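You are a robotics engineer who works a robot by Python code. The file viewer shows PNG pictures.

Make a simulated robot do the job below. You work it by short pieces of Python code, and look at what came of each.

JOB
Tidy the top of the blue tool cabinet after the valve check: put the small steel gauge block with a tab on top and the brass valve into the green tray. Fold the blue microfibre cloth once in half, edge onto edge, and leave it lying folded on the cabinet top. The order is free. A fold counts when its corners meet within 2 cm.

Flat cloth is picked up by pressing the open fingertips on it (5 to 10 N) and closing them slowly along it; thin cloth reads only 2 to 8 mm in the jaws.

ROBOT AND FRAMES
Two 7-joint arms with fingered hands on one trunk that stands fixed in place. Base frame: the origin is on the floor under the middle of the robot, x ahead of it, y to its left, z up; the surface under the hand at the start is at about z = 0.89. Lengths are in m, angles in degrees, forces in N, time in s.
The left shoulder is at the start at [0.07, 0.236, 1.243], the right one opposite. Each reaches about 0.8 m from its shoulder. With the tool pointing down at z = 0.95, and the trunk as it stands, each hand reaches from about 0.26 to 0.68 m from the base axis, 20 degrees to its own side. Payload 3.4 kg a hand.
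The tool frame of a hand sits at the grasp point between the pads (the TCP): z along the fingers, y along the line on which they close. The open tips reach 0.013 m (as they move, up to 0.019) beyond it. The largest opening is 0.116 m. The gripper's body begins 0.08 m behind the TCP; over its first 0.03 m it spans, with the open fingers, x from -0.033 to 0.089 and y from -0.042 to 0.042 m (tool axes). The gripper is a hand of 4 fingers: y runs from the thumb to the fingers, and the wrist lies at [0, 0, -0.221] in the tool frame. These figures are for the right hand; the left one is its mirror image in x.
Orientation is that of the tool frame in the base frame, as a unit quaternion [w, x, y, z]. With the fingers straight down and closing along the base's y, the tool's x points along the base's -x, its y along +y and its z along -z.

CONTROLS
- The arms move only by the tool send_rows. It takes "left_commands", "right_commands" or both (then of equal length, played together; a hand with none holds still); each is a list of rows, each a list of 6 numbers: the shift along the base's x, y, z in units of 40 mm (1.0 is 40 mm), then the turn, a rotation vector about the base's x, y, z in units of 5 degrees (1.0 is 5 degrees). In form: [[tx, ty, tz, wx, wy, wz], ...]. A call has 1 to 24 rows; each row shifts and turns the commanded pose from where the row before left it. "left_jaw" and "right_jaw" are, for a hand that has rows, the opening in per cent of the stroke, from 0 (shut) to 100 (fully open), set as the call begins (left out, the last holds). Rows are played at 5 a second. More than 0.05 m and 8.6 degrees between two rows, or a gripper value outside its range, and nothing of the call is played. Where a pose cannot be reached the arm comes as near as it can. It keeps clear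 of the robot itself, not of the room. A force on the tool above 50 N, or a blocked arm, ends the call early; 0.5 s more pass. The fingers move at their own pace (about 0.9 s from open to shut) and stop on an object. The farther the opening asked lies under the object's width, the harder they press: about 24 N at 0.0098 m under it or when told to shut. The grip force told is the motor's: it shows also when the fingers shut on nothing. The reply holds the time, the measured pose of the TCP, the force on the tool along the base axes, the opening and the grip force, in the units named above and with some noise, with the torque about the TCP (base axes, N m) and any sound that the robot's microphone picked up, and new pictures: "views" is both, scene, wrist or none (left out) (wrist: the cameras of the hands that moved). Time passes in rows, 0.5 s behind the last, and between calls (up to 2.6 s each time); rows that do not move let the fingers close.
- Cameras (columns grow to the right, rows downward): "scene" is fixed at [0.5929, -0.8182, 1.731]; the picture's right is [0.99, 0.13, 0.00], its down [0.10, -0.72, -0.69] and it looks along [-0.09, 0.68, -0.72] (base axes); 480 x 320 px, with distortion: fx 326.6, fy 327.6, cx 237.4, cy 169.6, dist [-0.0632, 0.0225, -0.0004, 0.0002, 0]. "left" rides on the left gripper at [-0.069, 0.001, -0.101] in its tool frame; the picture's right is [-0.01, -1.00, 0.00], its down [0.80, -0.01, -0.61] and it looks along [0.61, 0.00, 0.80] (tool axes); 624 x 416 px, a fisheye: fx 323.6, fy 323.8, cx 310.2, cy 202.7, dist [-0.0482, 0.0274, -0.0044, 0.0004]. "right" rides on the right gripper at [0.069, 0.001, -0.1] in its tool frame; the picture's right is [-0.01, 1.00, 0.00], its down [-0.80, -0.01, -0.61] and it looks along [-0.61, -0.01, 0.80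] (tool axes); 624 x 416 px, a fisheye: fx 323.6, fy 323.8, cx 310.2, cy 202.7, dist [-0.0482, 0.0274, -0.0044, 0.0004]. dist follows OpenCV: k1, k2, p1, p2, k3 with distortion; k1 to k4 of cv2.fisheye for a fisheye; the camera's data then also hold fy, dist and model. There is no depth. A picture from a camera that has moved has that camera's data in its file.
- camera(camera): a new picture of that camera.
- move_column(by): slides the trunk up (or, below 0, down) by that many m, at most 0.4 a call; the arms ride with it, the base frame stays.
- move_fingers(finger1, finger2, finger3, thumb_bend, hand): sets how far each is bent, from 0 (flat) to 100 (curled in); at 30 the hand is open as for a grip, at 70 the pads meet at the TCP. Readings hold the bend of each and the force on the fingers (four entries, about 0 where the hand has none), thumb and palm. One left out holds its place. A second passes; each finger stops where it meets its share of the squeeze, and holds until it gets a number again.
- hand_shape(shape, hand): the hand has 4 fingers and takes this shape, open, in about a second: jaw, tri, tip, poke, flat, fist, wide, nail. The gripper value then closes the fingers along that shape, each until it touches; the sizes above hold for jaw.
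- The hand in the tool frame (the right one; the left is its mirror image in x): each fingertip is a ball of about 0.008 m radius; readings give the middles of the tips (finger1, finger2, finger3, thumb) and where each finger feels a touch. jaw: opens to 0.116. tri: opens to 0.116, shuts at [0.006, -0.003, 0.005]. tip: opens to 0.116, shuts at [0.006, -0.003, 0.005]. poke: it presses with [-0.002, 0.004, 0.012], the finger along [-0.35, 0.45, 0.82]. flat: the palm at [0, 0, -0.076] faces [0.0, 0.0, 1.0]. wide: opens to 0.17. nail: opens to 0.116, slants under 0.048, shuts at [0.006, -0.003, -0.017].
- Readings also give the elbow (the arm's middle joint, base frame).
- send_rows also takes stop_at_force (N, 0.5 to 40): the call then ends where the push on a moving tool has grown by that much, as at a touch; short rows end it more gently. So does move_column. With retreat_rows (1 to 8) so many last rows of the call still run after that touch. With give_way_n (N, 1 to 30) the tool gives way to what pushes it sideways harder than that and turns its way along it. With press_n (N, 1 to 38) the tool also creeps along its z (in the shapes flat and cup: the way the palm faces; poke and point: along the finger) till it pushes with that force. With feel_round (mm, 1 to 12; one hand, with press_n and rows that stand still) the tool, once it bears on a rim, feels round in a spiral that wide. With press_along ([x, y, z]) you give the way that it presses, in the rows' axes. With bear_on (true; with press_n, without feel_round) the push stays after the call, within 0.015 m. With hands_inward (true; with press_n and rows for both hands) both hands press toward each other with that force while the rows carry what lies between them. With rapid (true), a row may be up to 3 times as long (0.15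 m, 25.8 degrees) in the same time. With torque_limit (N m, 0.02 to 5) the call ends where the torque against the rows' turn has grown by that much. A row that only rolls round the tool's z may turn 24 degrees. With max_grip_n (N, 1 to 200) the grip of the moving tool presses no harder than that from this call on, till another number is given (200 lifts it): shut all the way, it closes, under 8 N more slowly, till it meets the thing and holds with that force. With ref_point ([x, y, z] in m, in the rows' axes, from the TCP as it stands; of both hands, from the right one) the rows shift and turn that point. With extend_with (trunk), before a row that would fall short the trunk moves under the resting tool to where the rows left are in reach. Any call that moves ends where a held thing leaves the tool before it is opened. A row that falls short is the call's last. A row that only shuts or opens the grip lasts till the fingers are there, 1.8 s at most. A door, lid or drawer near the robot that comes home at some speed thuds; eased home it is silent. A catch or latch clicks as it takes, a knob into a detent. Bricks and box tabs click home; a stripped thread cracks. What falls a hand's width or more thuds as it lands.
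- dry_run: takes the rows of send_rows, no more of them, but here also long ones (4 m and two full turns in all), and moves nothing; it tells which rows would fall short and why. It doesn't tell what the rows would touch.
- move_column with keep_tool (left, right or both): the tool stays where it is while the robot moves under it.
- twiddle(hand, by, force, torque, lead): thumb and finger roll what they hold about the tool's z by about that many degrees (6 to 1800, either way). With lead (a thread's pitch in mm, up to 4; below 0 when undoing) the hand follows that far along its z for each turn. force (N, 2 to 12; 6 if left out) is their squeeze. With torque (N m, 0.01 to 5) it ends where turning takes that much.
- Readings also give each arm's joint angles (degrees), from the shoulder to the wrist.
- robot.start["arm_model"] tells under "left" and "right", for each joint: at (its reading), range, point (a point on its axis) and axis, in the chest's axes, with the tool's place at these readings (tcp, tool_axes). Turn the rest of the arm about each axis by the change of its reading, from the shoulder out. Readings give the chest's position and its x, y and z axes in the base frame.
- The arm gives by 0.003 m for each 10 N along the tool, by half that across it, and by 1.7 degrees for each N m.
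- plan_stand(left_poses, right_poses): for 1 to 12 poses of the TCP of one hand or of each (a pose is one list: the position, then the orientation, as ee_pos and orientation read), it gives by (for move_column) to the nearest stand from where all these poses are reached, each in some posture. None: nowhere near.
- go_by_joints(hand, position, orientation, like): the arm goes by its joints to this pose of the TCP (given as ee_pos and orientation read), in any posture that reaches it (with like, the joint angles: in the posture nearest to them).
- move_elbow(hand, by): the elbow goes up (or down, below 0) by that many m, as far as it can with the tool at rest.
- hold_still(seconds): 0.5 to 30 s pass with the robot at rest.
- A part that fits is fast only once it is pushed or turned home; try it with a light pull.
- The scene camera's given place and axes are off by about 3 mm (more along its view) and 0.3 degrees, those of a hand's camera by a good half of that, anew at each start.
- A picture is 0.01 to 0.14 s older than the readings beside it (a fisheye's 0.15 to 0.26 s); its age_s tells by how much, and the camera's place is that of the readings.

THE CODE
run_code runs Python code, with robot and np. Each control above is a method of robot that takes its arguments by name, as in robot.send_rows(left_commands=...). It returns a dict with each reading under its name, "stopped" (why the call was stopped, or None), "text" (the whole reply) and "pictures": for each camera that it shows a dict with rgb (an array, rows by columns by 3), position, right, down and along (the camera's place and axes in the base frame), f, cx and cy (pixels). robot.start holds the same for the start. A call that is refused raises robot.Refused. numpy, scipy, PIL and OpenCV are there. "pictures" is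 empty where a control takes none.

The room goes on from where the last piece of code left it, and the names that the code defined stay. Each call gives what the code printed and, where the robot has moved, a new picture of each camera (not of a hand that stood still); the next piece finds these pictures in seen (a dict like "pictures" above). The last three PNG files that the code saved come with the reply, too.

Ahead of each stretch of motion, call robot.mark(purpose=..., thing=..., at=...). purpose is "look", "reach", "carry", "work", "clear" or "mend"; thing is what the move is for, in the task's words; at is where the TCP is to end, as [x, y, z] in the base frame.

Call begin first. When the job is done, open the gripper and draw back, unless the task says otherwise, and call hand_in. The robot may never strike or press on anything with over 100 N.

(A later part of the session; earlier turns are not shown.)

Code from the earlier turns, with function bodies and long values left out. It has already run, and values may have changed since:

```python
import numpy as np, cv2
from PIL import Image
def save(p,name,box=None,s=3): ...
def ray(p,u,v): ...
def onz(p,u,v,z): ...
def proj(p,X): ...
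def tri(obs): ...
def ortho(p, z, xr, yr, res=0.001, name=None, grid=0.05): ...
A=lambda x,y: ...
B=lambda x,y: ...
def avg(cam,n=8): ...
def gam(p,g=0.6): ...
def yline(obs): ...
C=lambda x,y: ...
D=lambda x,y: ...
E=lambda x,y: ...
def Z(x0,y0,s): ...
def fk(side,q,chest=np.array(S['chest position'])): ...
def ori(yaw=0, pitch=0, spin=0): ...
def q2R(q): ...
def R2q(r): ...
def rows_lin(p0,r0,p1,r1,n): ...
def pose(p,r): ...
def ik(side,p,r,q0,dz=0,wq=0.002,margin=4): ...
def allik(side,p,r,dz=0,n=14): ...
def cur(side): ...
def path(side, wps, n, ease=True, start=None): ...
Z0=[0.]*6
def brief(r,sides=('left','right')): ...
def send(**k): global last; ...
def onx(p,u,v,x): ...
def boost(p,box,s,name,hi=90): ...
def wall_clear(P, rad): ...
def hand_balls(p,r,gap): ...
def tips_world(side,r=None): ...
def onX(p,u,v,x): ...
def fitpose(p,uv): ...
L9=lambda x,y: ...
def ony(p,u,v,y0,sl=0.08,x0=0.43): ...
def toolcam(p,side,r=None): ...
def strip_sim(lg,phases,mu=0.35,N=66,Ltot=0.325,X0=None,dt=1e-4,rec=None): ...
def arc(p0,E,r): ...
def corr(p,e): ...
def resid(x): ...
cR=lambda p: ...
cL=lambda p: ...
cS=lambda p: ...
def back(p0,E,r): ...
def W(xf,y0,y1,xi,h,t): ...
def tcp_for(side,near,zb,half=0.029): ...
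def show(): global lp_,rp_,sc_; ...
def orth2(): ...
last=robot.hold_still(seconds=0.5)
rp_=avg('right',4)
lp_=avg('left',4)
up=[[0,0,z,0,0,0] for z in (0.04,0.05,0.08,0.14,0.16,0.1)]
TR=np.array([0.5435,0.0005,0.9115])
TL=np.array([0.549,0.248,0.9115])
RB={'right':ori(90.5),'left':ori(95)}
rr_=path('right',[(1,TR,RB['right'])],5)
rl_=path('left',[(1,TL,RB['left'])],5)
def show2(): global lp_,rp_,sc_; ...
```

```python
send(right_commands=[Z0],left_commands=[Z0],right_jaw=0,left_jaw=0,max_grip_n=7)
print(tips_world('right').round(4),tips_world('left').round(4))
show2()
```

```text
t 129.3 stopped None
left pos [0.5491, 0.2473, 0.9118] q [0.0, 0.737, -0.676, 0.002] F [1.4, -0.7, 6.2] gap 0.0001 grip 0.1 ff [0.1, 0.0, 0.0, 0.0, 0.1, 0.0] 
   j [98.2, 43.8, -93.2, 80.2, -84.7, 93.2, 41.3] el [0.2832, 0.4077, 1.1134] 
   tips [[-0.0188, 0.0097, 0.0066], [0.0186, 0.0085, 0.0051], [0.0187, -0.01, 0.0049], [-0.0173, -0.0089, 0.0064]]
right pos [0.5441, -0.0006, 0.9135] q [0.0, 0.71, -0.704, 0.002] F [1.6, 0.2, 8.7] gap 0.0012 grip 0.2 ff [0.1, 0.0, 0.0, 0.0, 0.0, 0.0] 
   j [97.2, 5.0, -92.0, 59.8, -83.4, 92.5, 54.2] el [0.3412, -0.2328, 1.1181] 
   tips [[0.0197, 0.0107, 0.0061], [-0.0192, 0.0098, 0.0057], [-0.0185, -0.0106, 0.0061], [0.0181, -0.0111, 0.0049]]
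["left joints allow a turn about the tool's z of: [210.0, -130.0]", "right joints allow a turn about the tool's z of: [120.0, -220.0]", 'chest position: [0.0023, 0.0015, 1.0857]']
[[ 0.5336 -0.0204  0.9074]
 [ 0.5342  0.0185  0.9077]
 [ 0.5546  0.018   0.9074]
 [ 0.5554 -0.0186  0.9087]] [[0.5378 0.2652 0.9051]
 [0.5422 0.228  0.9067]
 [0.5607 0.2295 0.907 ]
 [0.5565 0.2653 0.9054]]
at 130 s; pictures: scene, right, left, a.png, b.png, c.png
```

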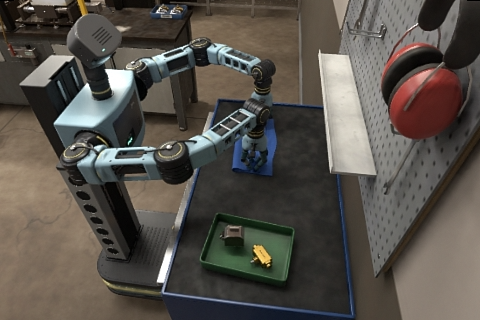

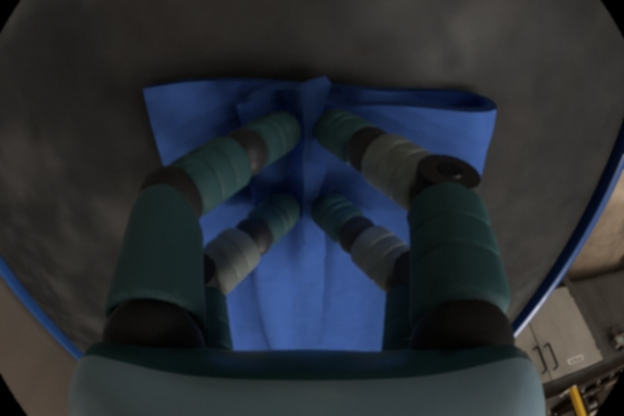

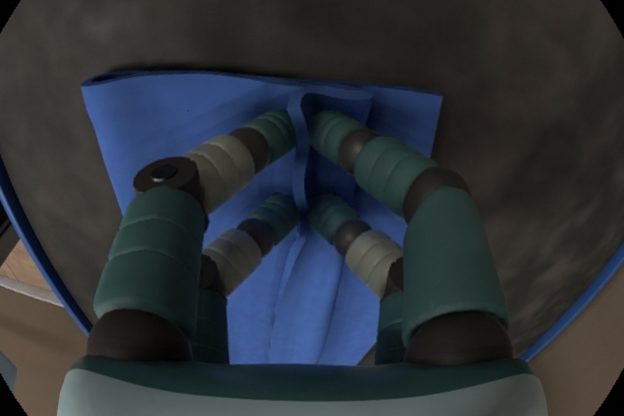

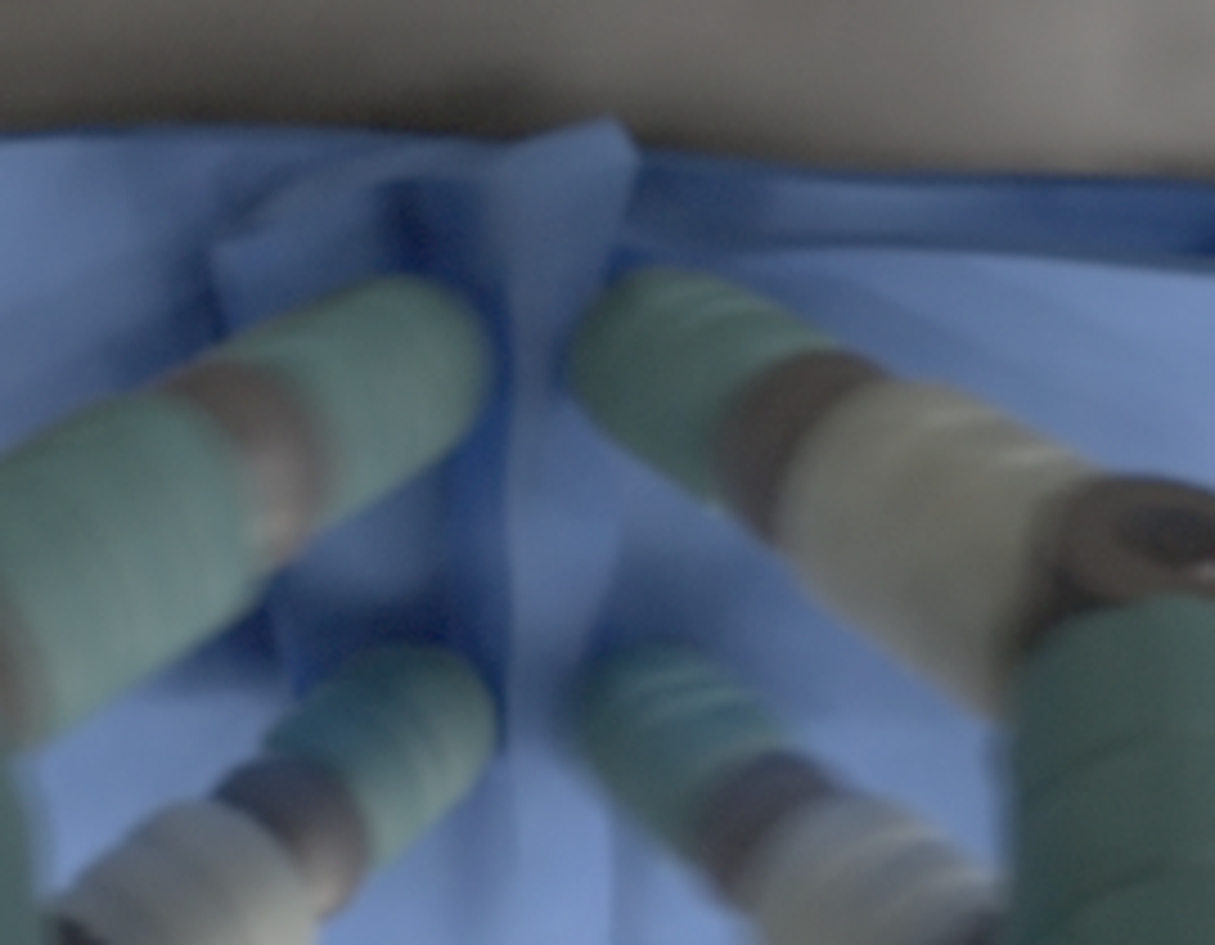

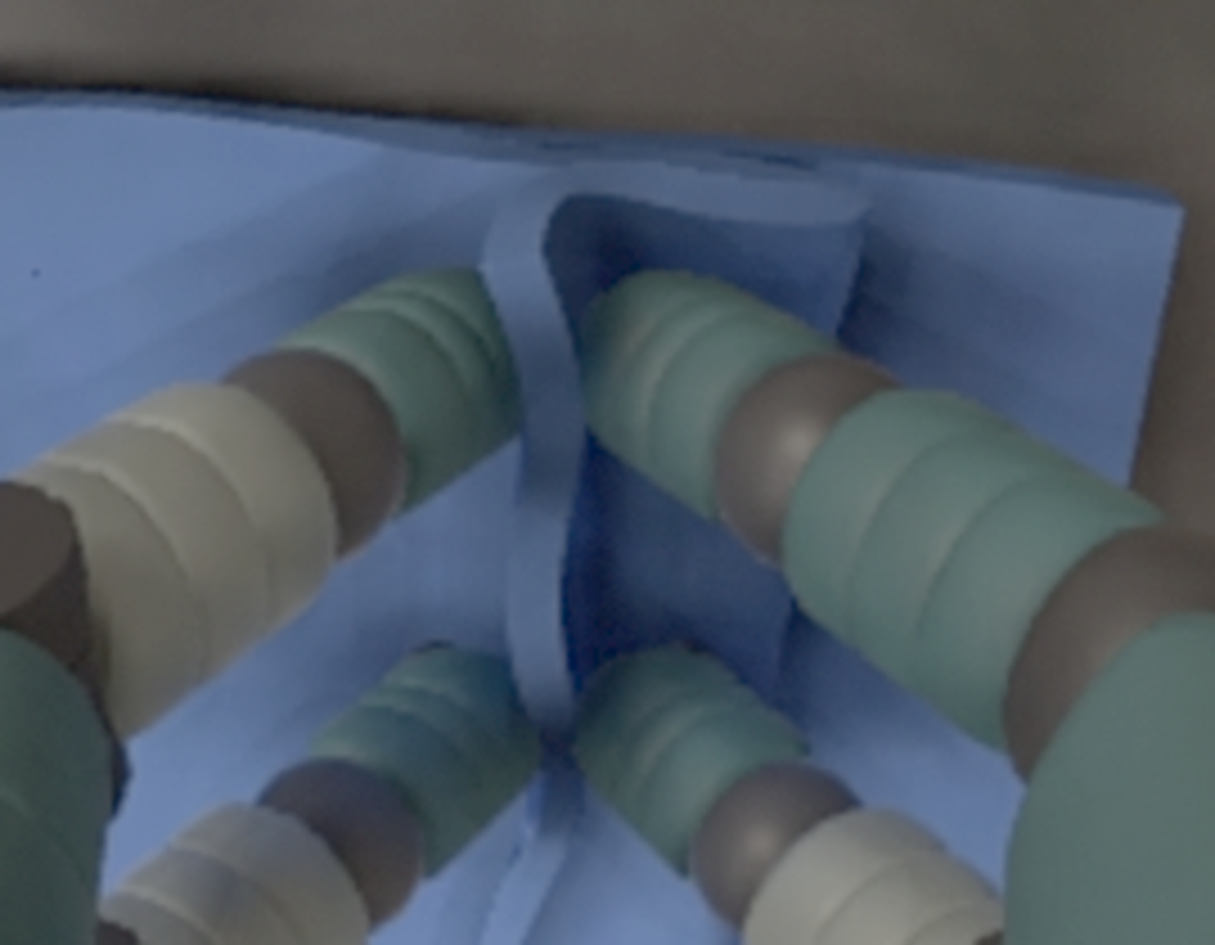

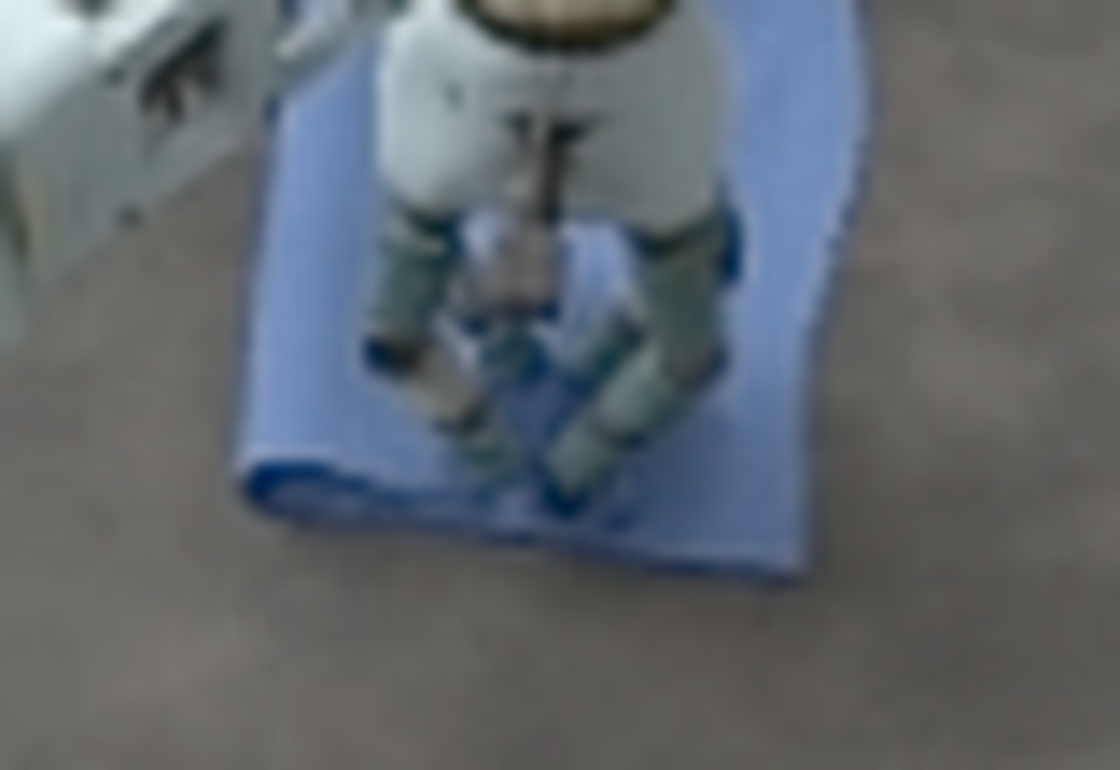

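```python
robot.mark(purpose='work',thing='blue microfibre cloth',at=[0.61,0.0,0.918])
up=[Z0,Z0,Z0]+[[dx,0,z,0,0,0] for dx,z in ((0,0.08),(0.03,0.14),(0.06,0.16),(0.06,0.1))]
send(right_commands=up+[Z0],left_commands=up+[Z0],max_grip_n=14)
print(tips_world('right').round(4),tips_world('left').round(4))
show2()
```

```text
t 131.6 stopped None
left pos [0.5547, 0.2484, 0.93] q [0.001, 0.737, -0.676, 0.0] F [0.3, 0.0, -0.5] gap 0.0001 grip 13.7 ff [0.1, 0.1, 0.1, 0.0, 0.1, 0.0] 
   j [99.6, 42.4, -92.4, 77.5, -83.9, 95.4, 40.2] el [0.288, 0.4018, 1.1221] 
   tips [[-0.0195, 0.0066, 0.0058], [0.0191, 0.0072, 0.0067], [0.0195, -0.008, 0.0058], [-0.0177, -0.0078, 0.0048]]
right pos [0.5499, 0.0003, 0.927] q [0.004, 0.711, -0.703, 0.0] F [0.4, -0.1, -0.4] gap 0.0 grip 14.5 ff [0.0, 0.1, 0.1, 0.0, 0.1, 0.1] 
   j [98.6, 3.6, -91.3, 56.4, -82.6, 94.5, 52.5] el [0.3423, -0.2242, 1.1246] 
   tips [[0.0181, 0.0079, 0.0062], [-0.0191, 0.0059, 0.0052], [-0.0191, -0.0109, 0.0047], [0.0179, -0.0089, 0.0052]]
["left joints allow a turn about the tool's z of: [210.0, -130.0]", "right joints allow a turn about the tool's z of: [120.0, -220.0]", 'chest position: [0.0037, 0.0006, 1.0847]']
[[ 0.5422 -0.0179  0.9209]
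 [ 0.5438  0.0193  0.9217]
 [ 0.5606  0.0195  0.9221]
 [ 0.559  -0.0175  0.9219]] [[0.5464 0.2673 0.9242]
 [0.5492 0.2287 0.9233]
 [0.5643 0.2297 0.9242]
 [0.5609 0.2667 0.9252]]
at 132 s; pictures: scene, right, left, a.png, b.png, c.png
```

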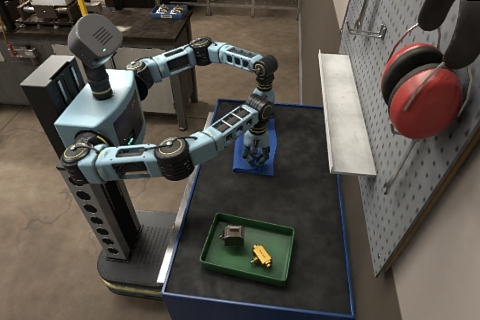

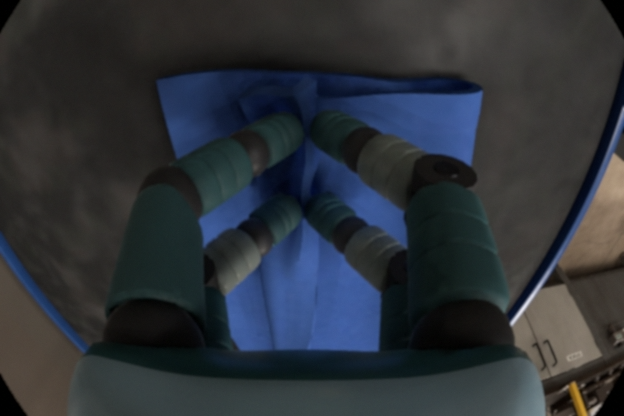

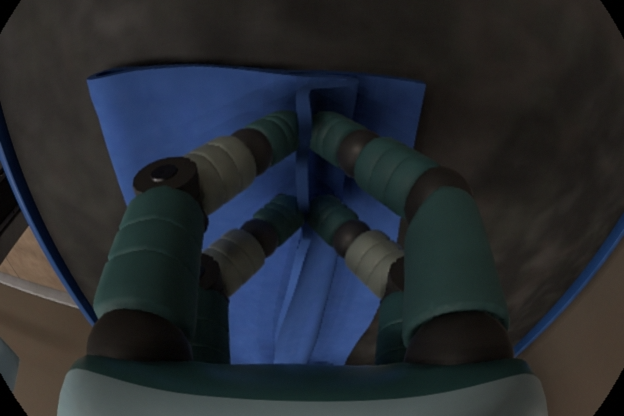

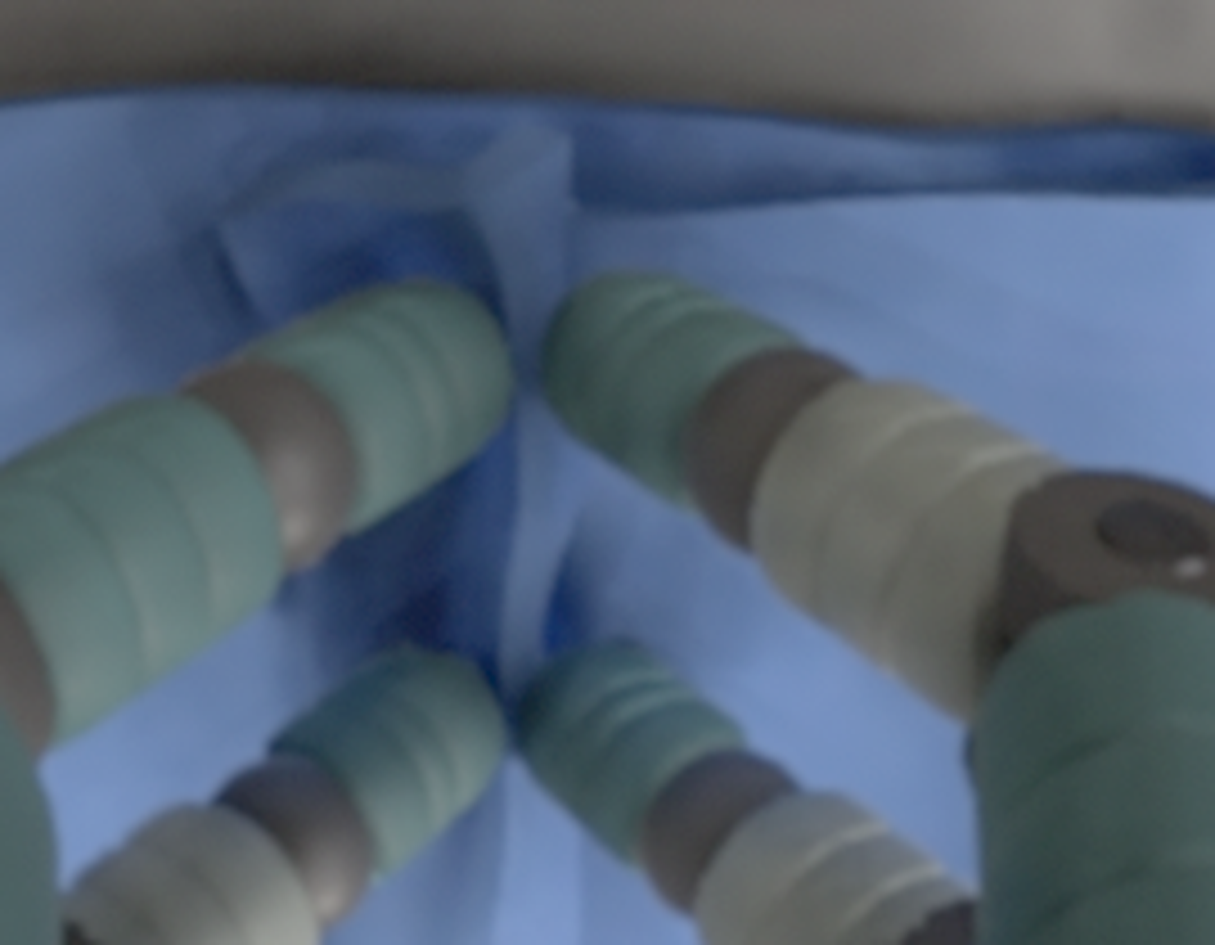

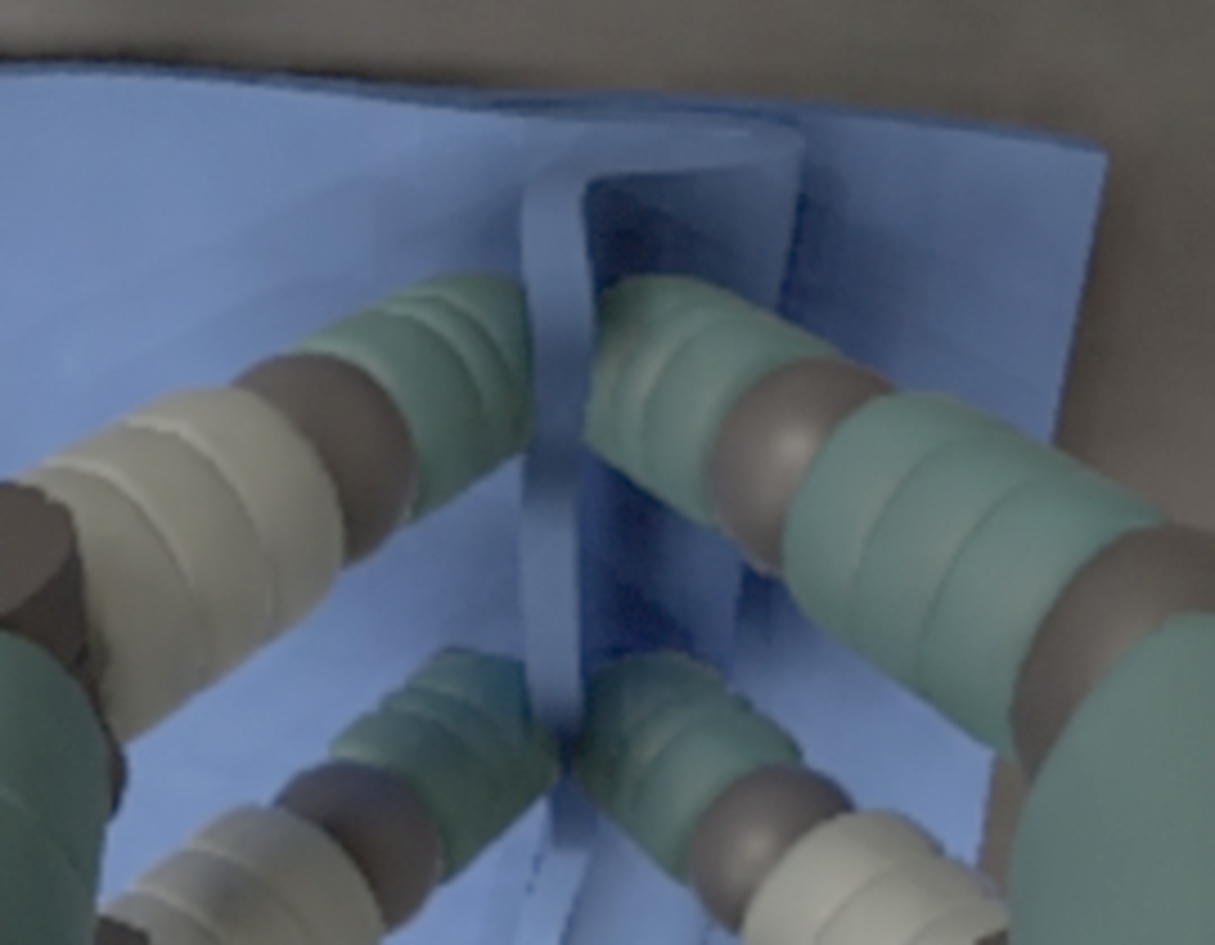

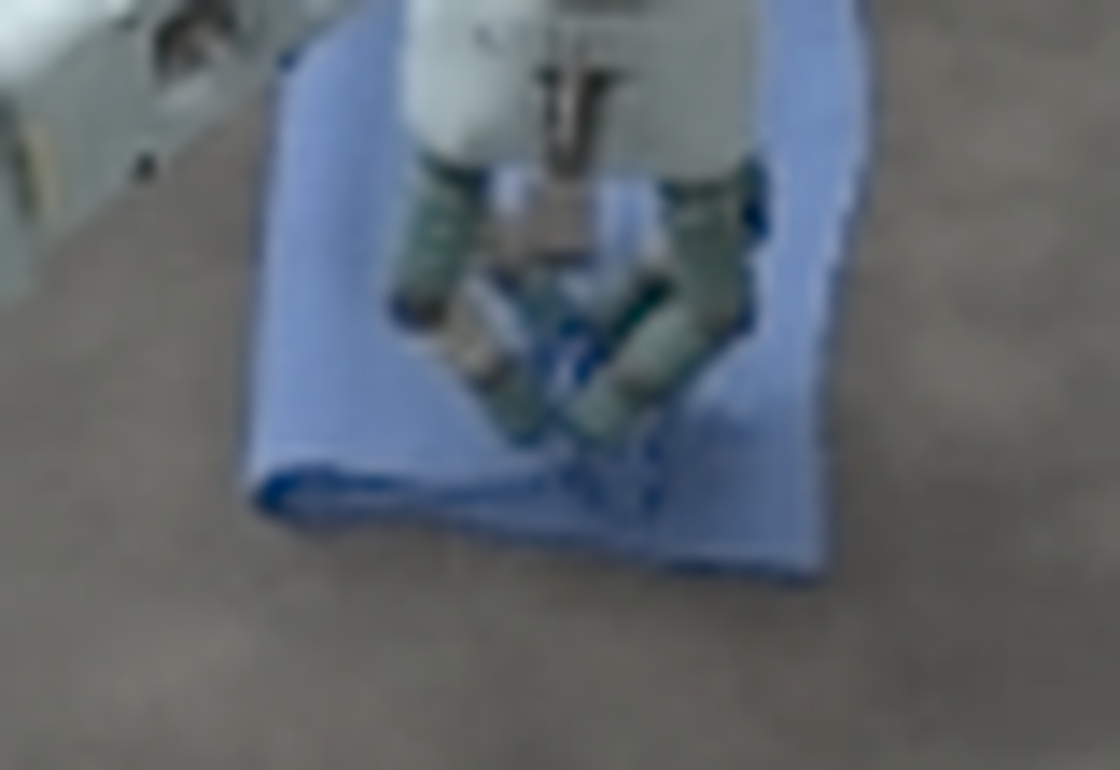

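```python
show()
print(cur('left')[0],cur('right')[0])
```

```text
[0.5547 0.2484 0.93  ] [5.499e-01 3.000e-04 9.270e-01]
at 132 s; pictures: a.png, b.png, c.png
```

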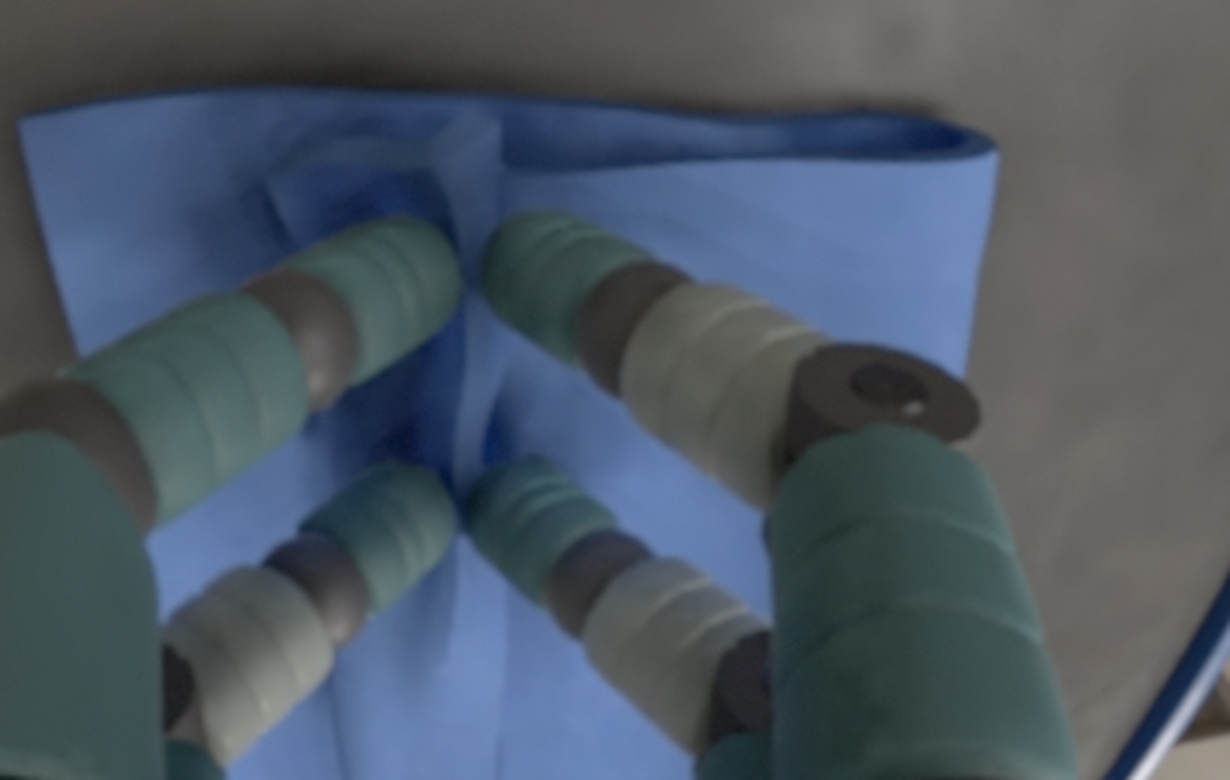

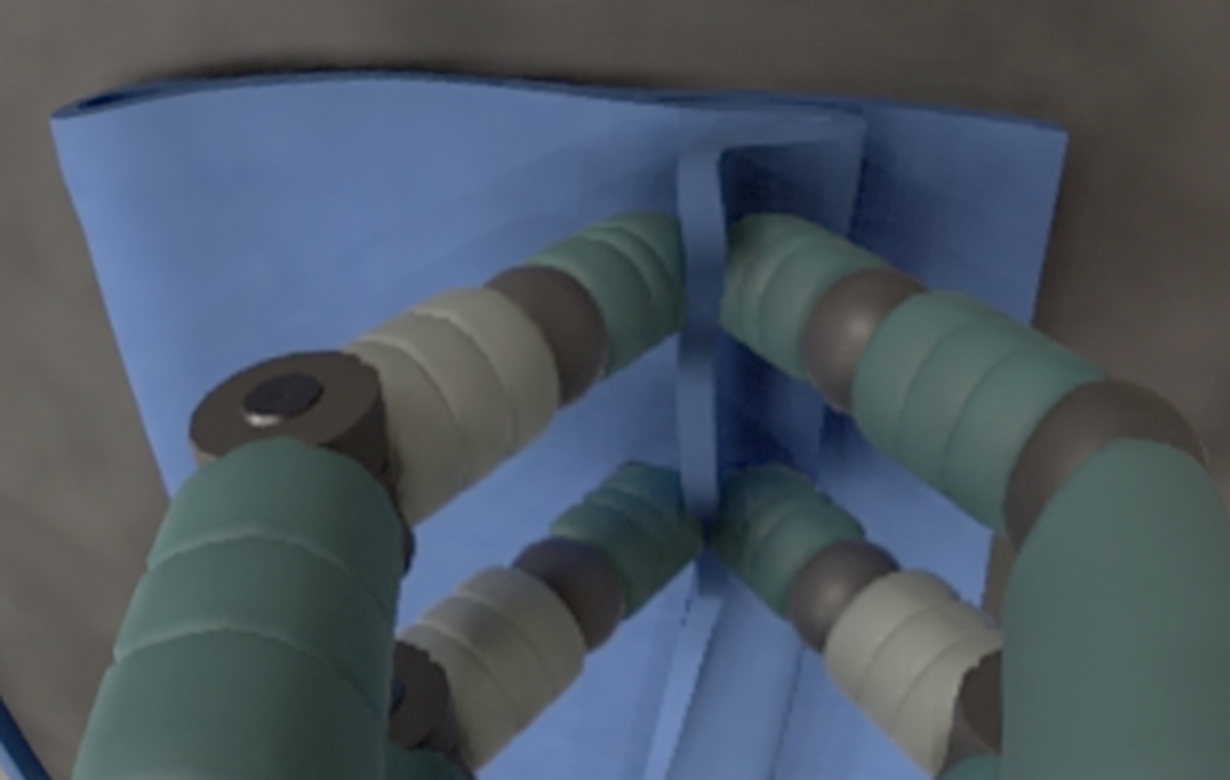

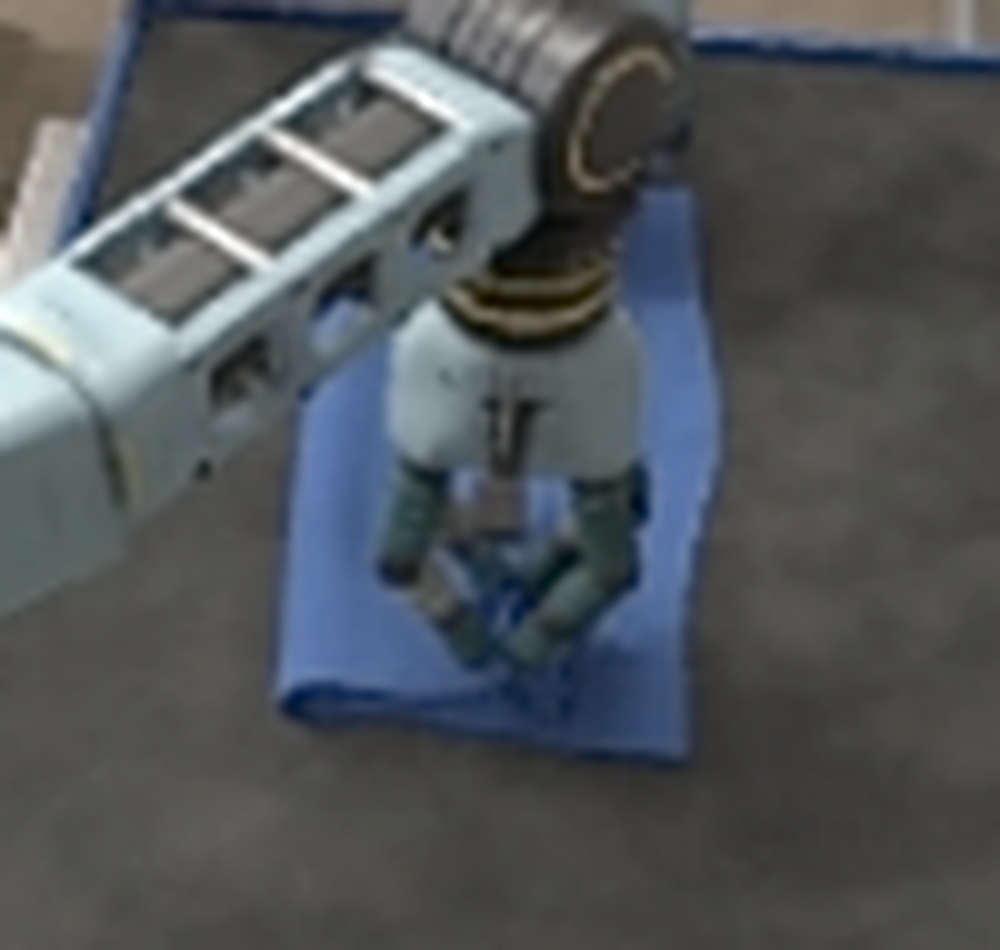

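```python
rp_=avg('right',16)
def enh(p,box,s,name,lo=1,hi=99.5,g=0.7):
    a=p['rgb'][box[1]:box[3],box[0]:box[2]].astype(float)
    v=a[...,2]*0.6+a[...,1]*0.4
    l,h=np.percentile(v,lo),np.percentile(v,hi)
    a=np.clip((a-l*0.6)/(h-l*0.6),0,1)**g*255
    Image.fromarray(a.astype(np.uint8)).resize((int(a.shape[1]*s),int(a.shape[0]*s)),Image.LANCZOS).save(name)
enh(rp_,(220,60,360,160),9,'a.png')
enh(rp_,(240,140,380,330),6,'b.png')
sc_=avg('scene',24)
enh(sc_,(228,150,282,182),22,'c.png')
print(last['right_opening'] if 'right_opening' in last else last.keys())
print(tips_world('right'),tips_world('left'))
```

```text
dict_keys(['stopped', 'text', 'clock', 'left_ee_pos', 'left_orientation', 'left_contact_force', 'left_torque', 'left_finger_gap', 'left_finger_force', 'left_shape', 'left_bend', 'left_finger forces', 'left_fingertips', 'left_joint angles', 'left_elbow', 'right_ee_pos', 'right_orientation', 'right_contact_force', 'right_torque', 'right_finger_gap', 'right_finger_force', 'right_shape', 'right_bend', 'right_finger forces', 'right_fingertips', 'right_joint angles', 'right_elbow', "left joints allow a turn about the tool's z of", "right joints allow a turn about the tool's z of", 'trunk travel left (down, up)', 'chest position', 'chest axes', 'pictures'])
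[[ 0.54217084 -0.01792309  0.92094697]
 [ 0.5437548   0.01930222  0.92172629]
 [ 0.56055627  0.01949489  0.92213069]
 [ 0.55897286 -0.01752759  0.92185023]] [[0.54643618 0.2672501  0.92418338]
 [0.5491638  0.22874071 0.92333644]
 [0.56434293 0.22965346 0.92421458]
 [0.56093907 0.26669926 0.92516459]]
at 132 s; pictures: a.png, b.png, c.png
```

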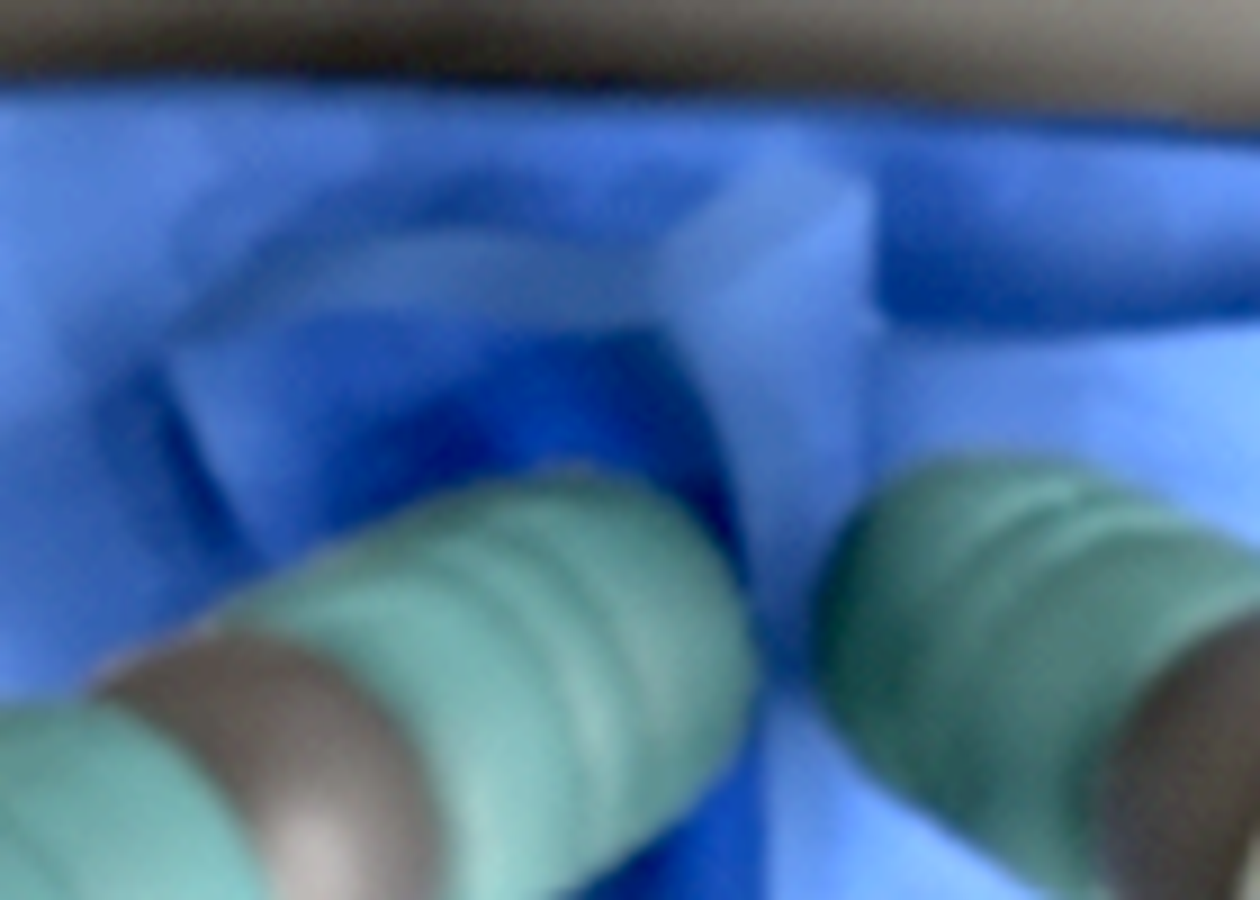

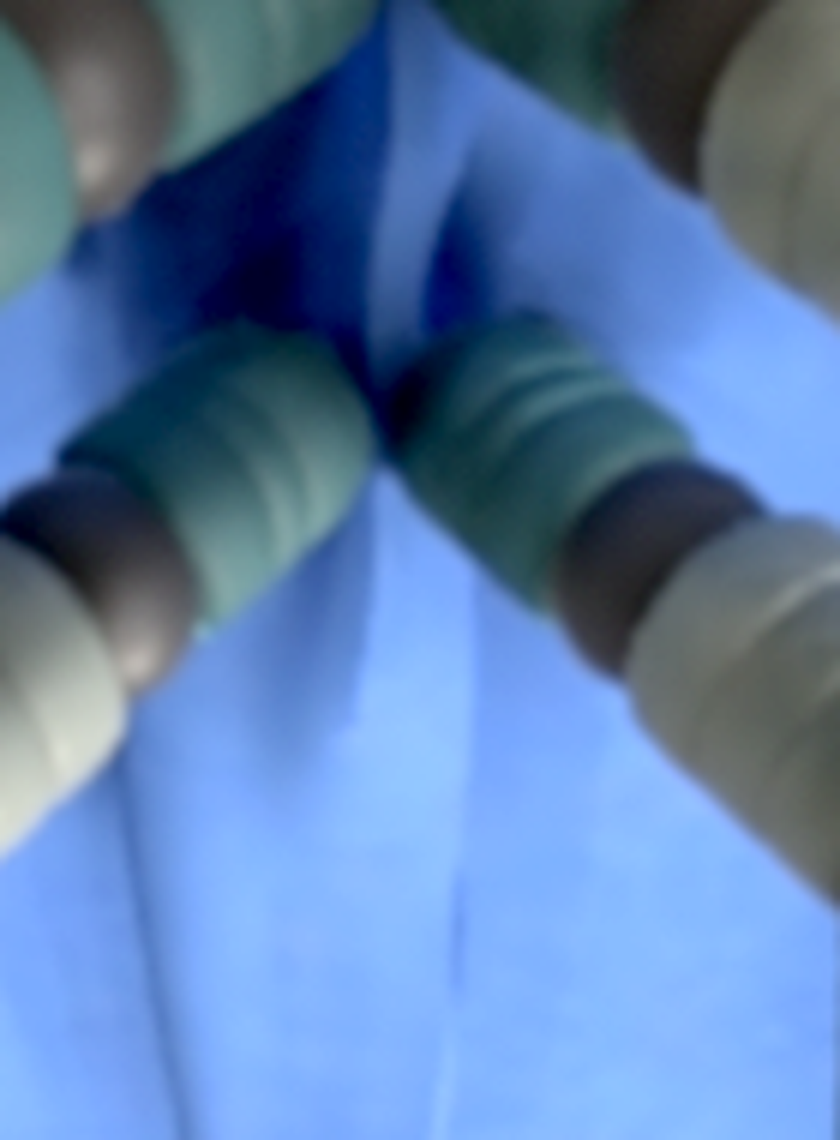

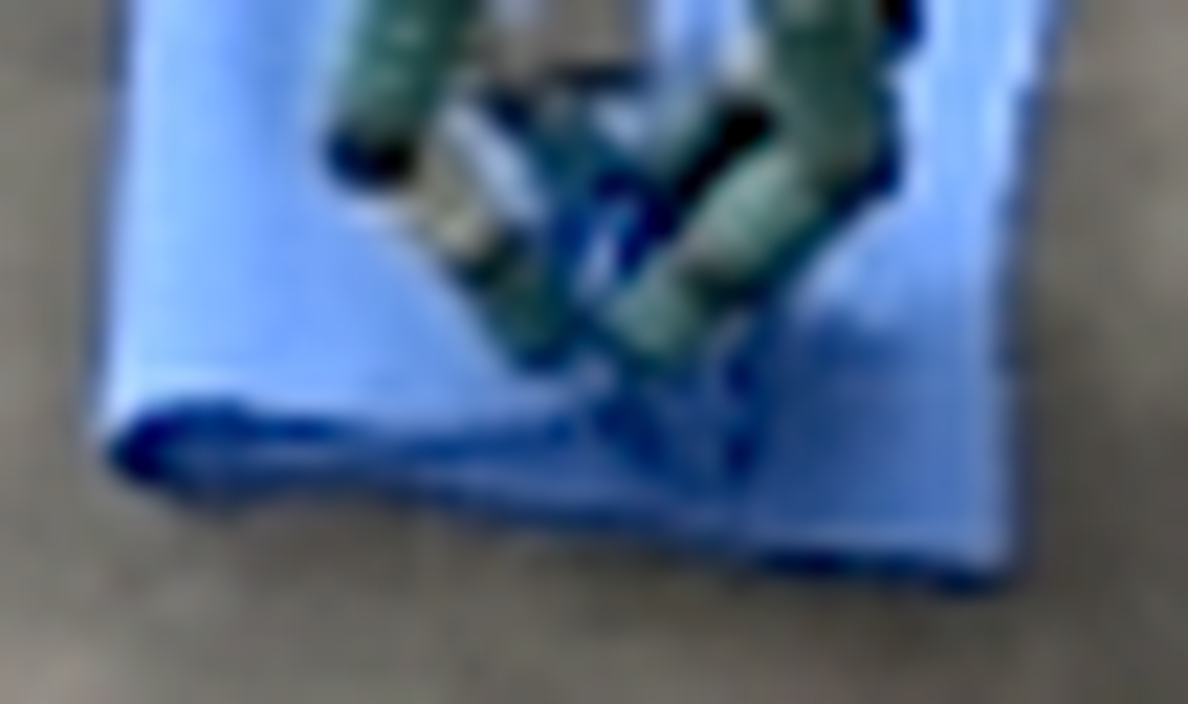

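```python
robot.mark(purpose='mend',thing='blue microfibre cloth: unroll the turned-back edge',at=[0.590,0.245,0.943])
rows=path('left',[(0.5,np.array([0.572,0.247,0.942]),ori(95)),(1.0,np.array([0.590,0.245,0.943]),ori(93))],6)
send(left_commands=rows+[Z0])
show()
```

```text
t 133.4 stopped None
left pos [0.5894, 0.2448, 0.9431] q [0.001, 0.725, -0.689, 0.002] F [0.4, -1.0, -0.2] gap 0.0001 grip 13.7 ff [0.1, 0.2, 0.0, 0.1, 0.0, 0.0] 
   j [100.1, 34.3, -91.9, 63.1, -84.2, 96.7, 31.9] el [0.3072, 0.3647, 1.1233] 
   tips [[-0.0195, 0.0066, 0.0058], [0.0191, 0.0072, 0.0067], [0.0195, -0.008, 0.0058], [-0.0177, -0.0078, 0.0048]]
["left joints allow a turn about the tool's z of: [200.0, -140.0]", 'chest position: [0.0038, 0.0005, 1.0847]']
at 133 s; pictures: scene, left, a.png, b.png, c.png
```

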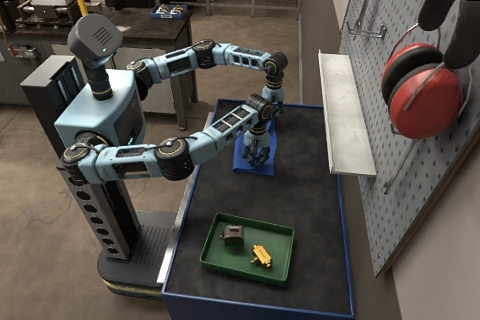

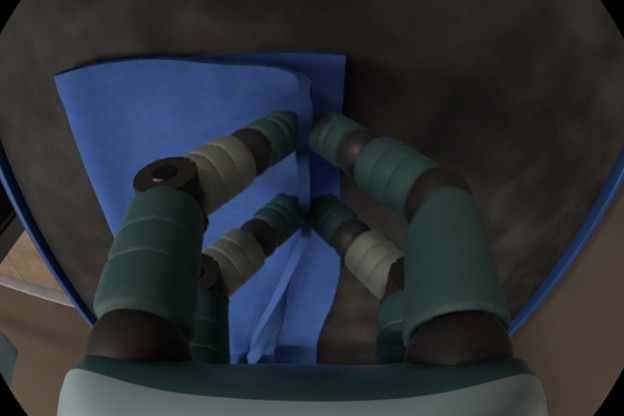

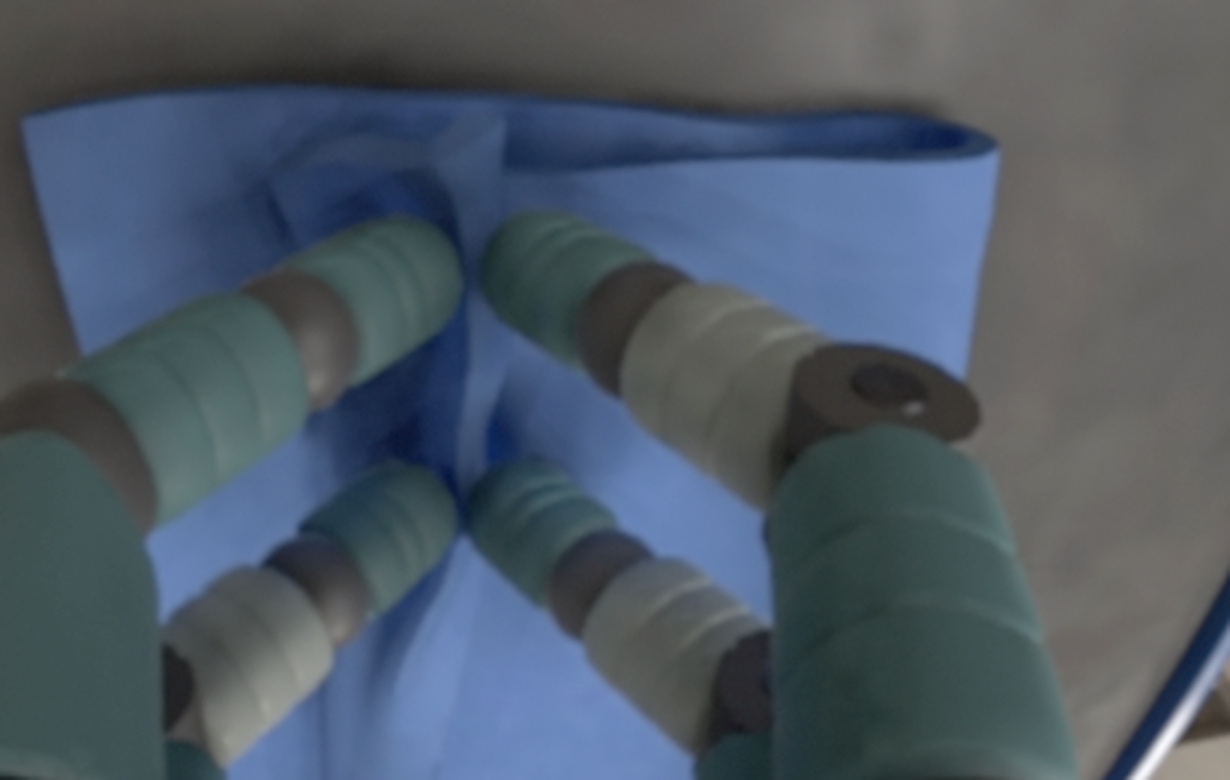

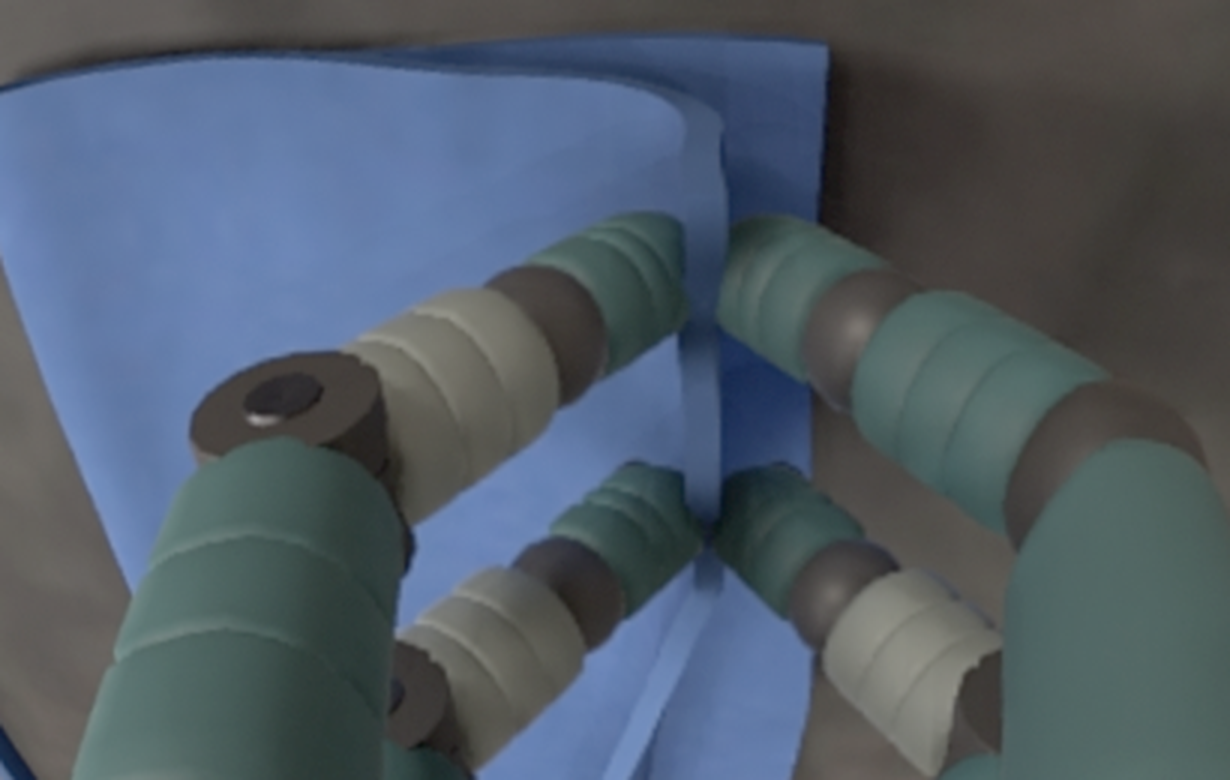

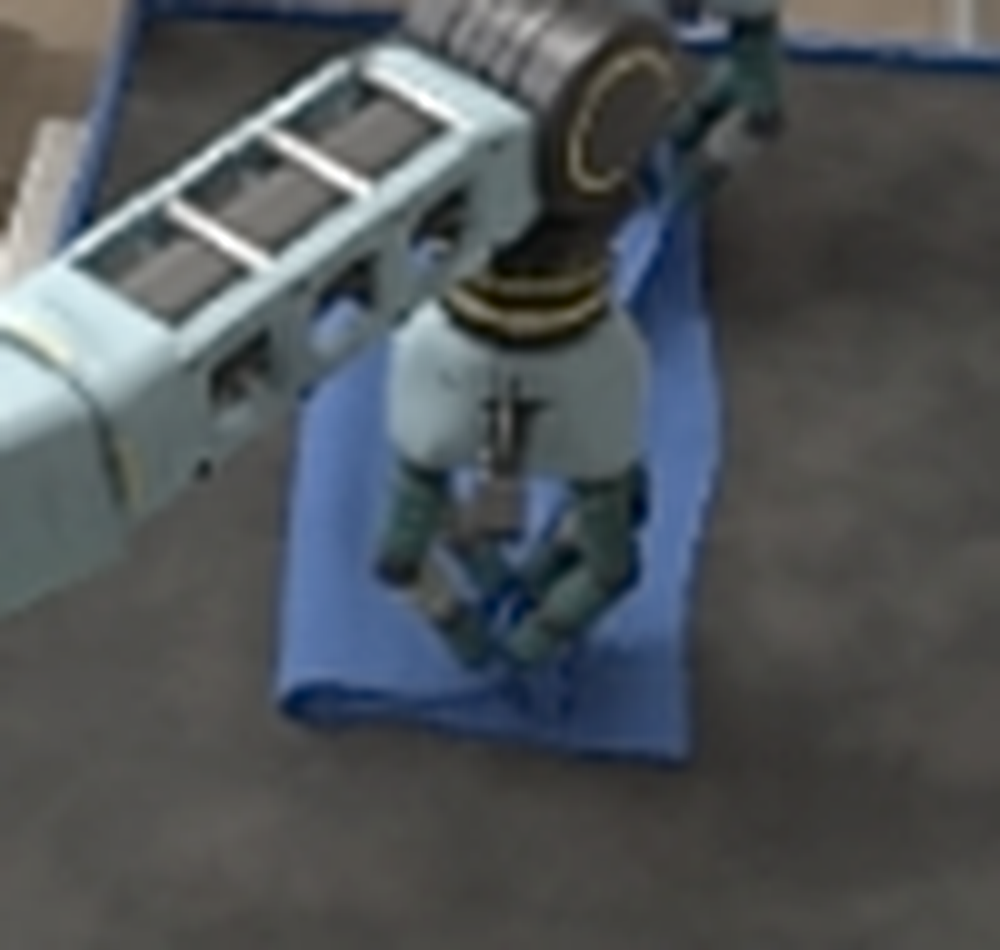

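```python
robot.mark(purpose='mend',thing='blue microfibre cloth: let the extra layer out of the right pinch',at=[0.550,0.0,0.927])
send(right_commands=[Z0,Z0,Z0],right_jaw=25)
show()
```

```text
t 134.7 stopped None
right pos [0.5499, 0.0002, 0.9268] q [0.004, 0.711, -0.703, 0.001] F [-1.3, 0.0, 0.6] gap 0.0288 grip 0.1 ff [0.0, 0.0, 0.1, 0.0, 0.0, 0.0] 
   j [98.6, 3.6, -91.3, 56.5, -82.6, 94.4, 52.5] el [0.3429, -0.2249, 1.126] 
   tips [[0.0195, 0.0232, 0.0047], [-0.0192, 0.0232, 0.0048], [-0.0186, -0.0233, 0.0048], [0.0186, -0.023, 0.0053]]
["right joints allow a turn about the tool's z of: [120.0, -220.0]", 'chest position: [0.0039, 0.0005, 1.0847]']
at 135 s; pictures: scene, right, a.png, b.png, c.png
```

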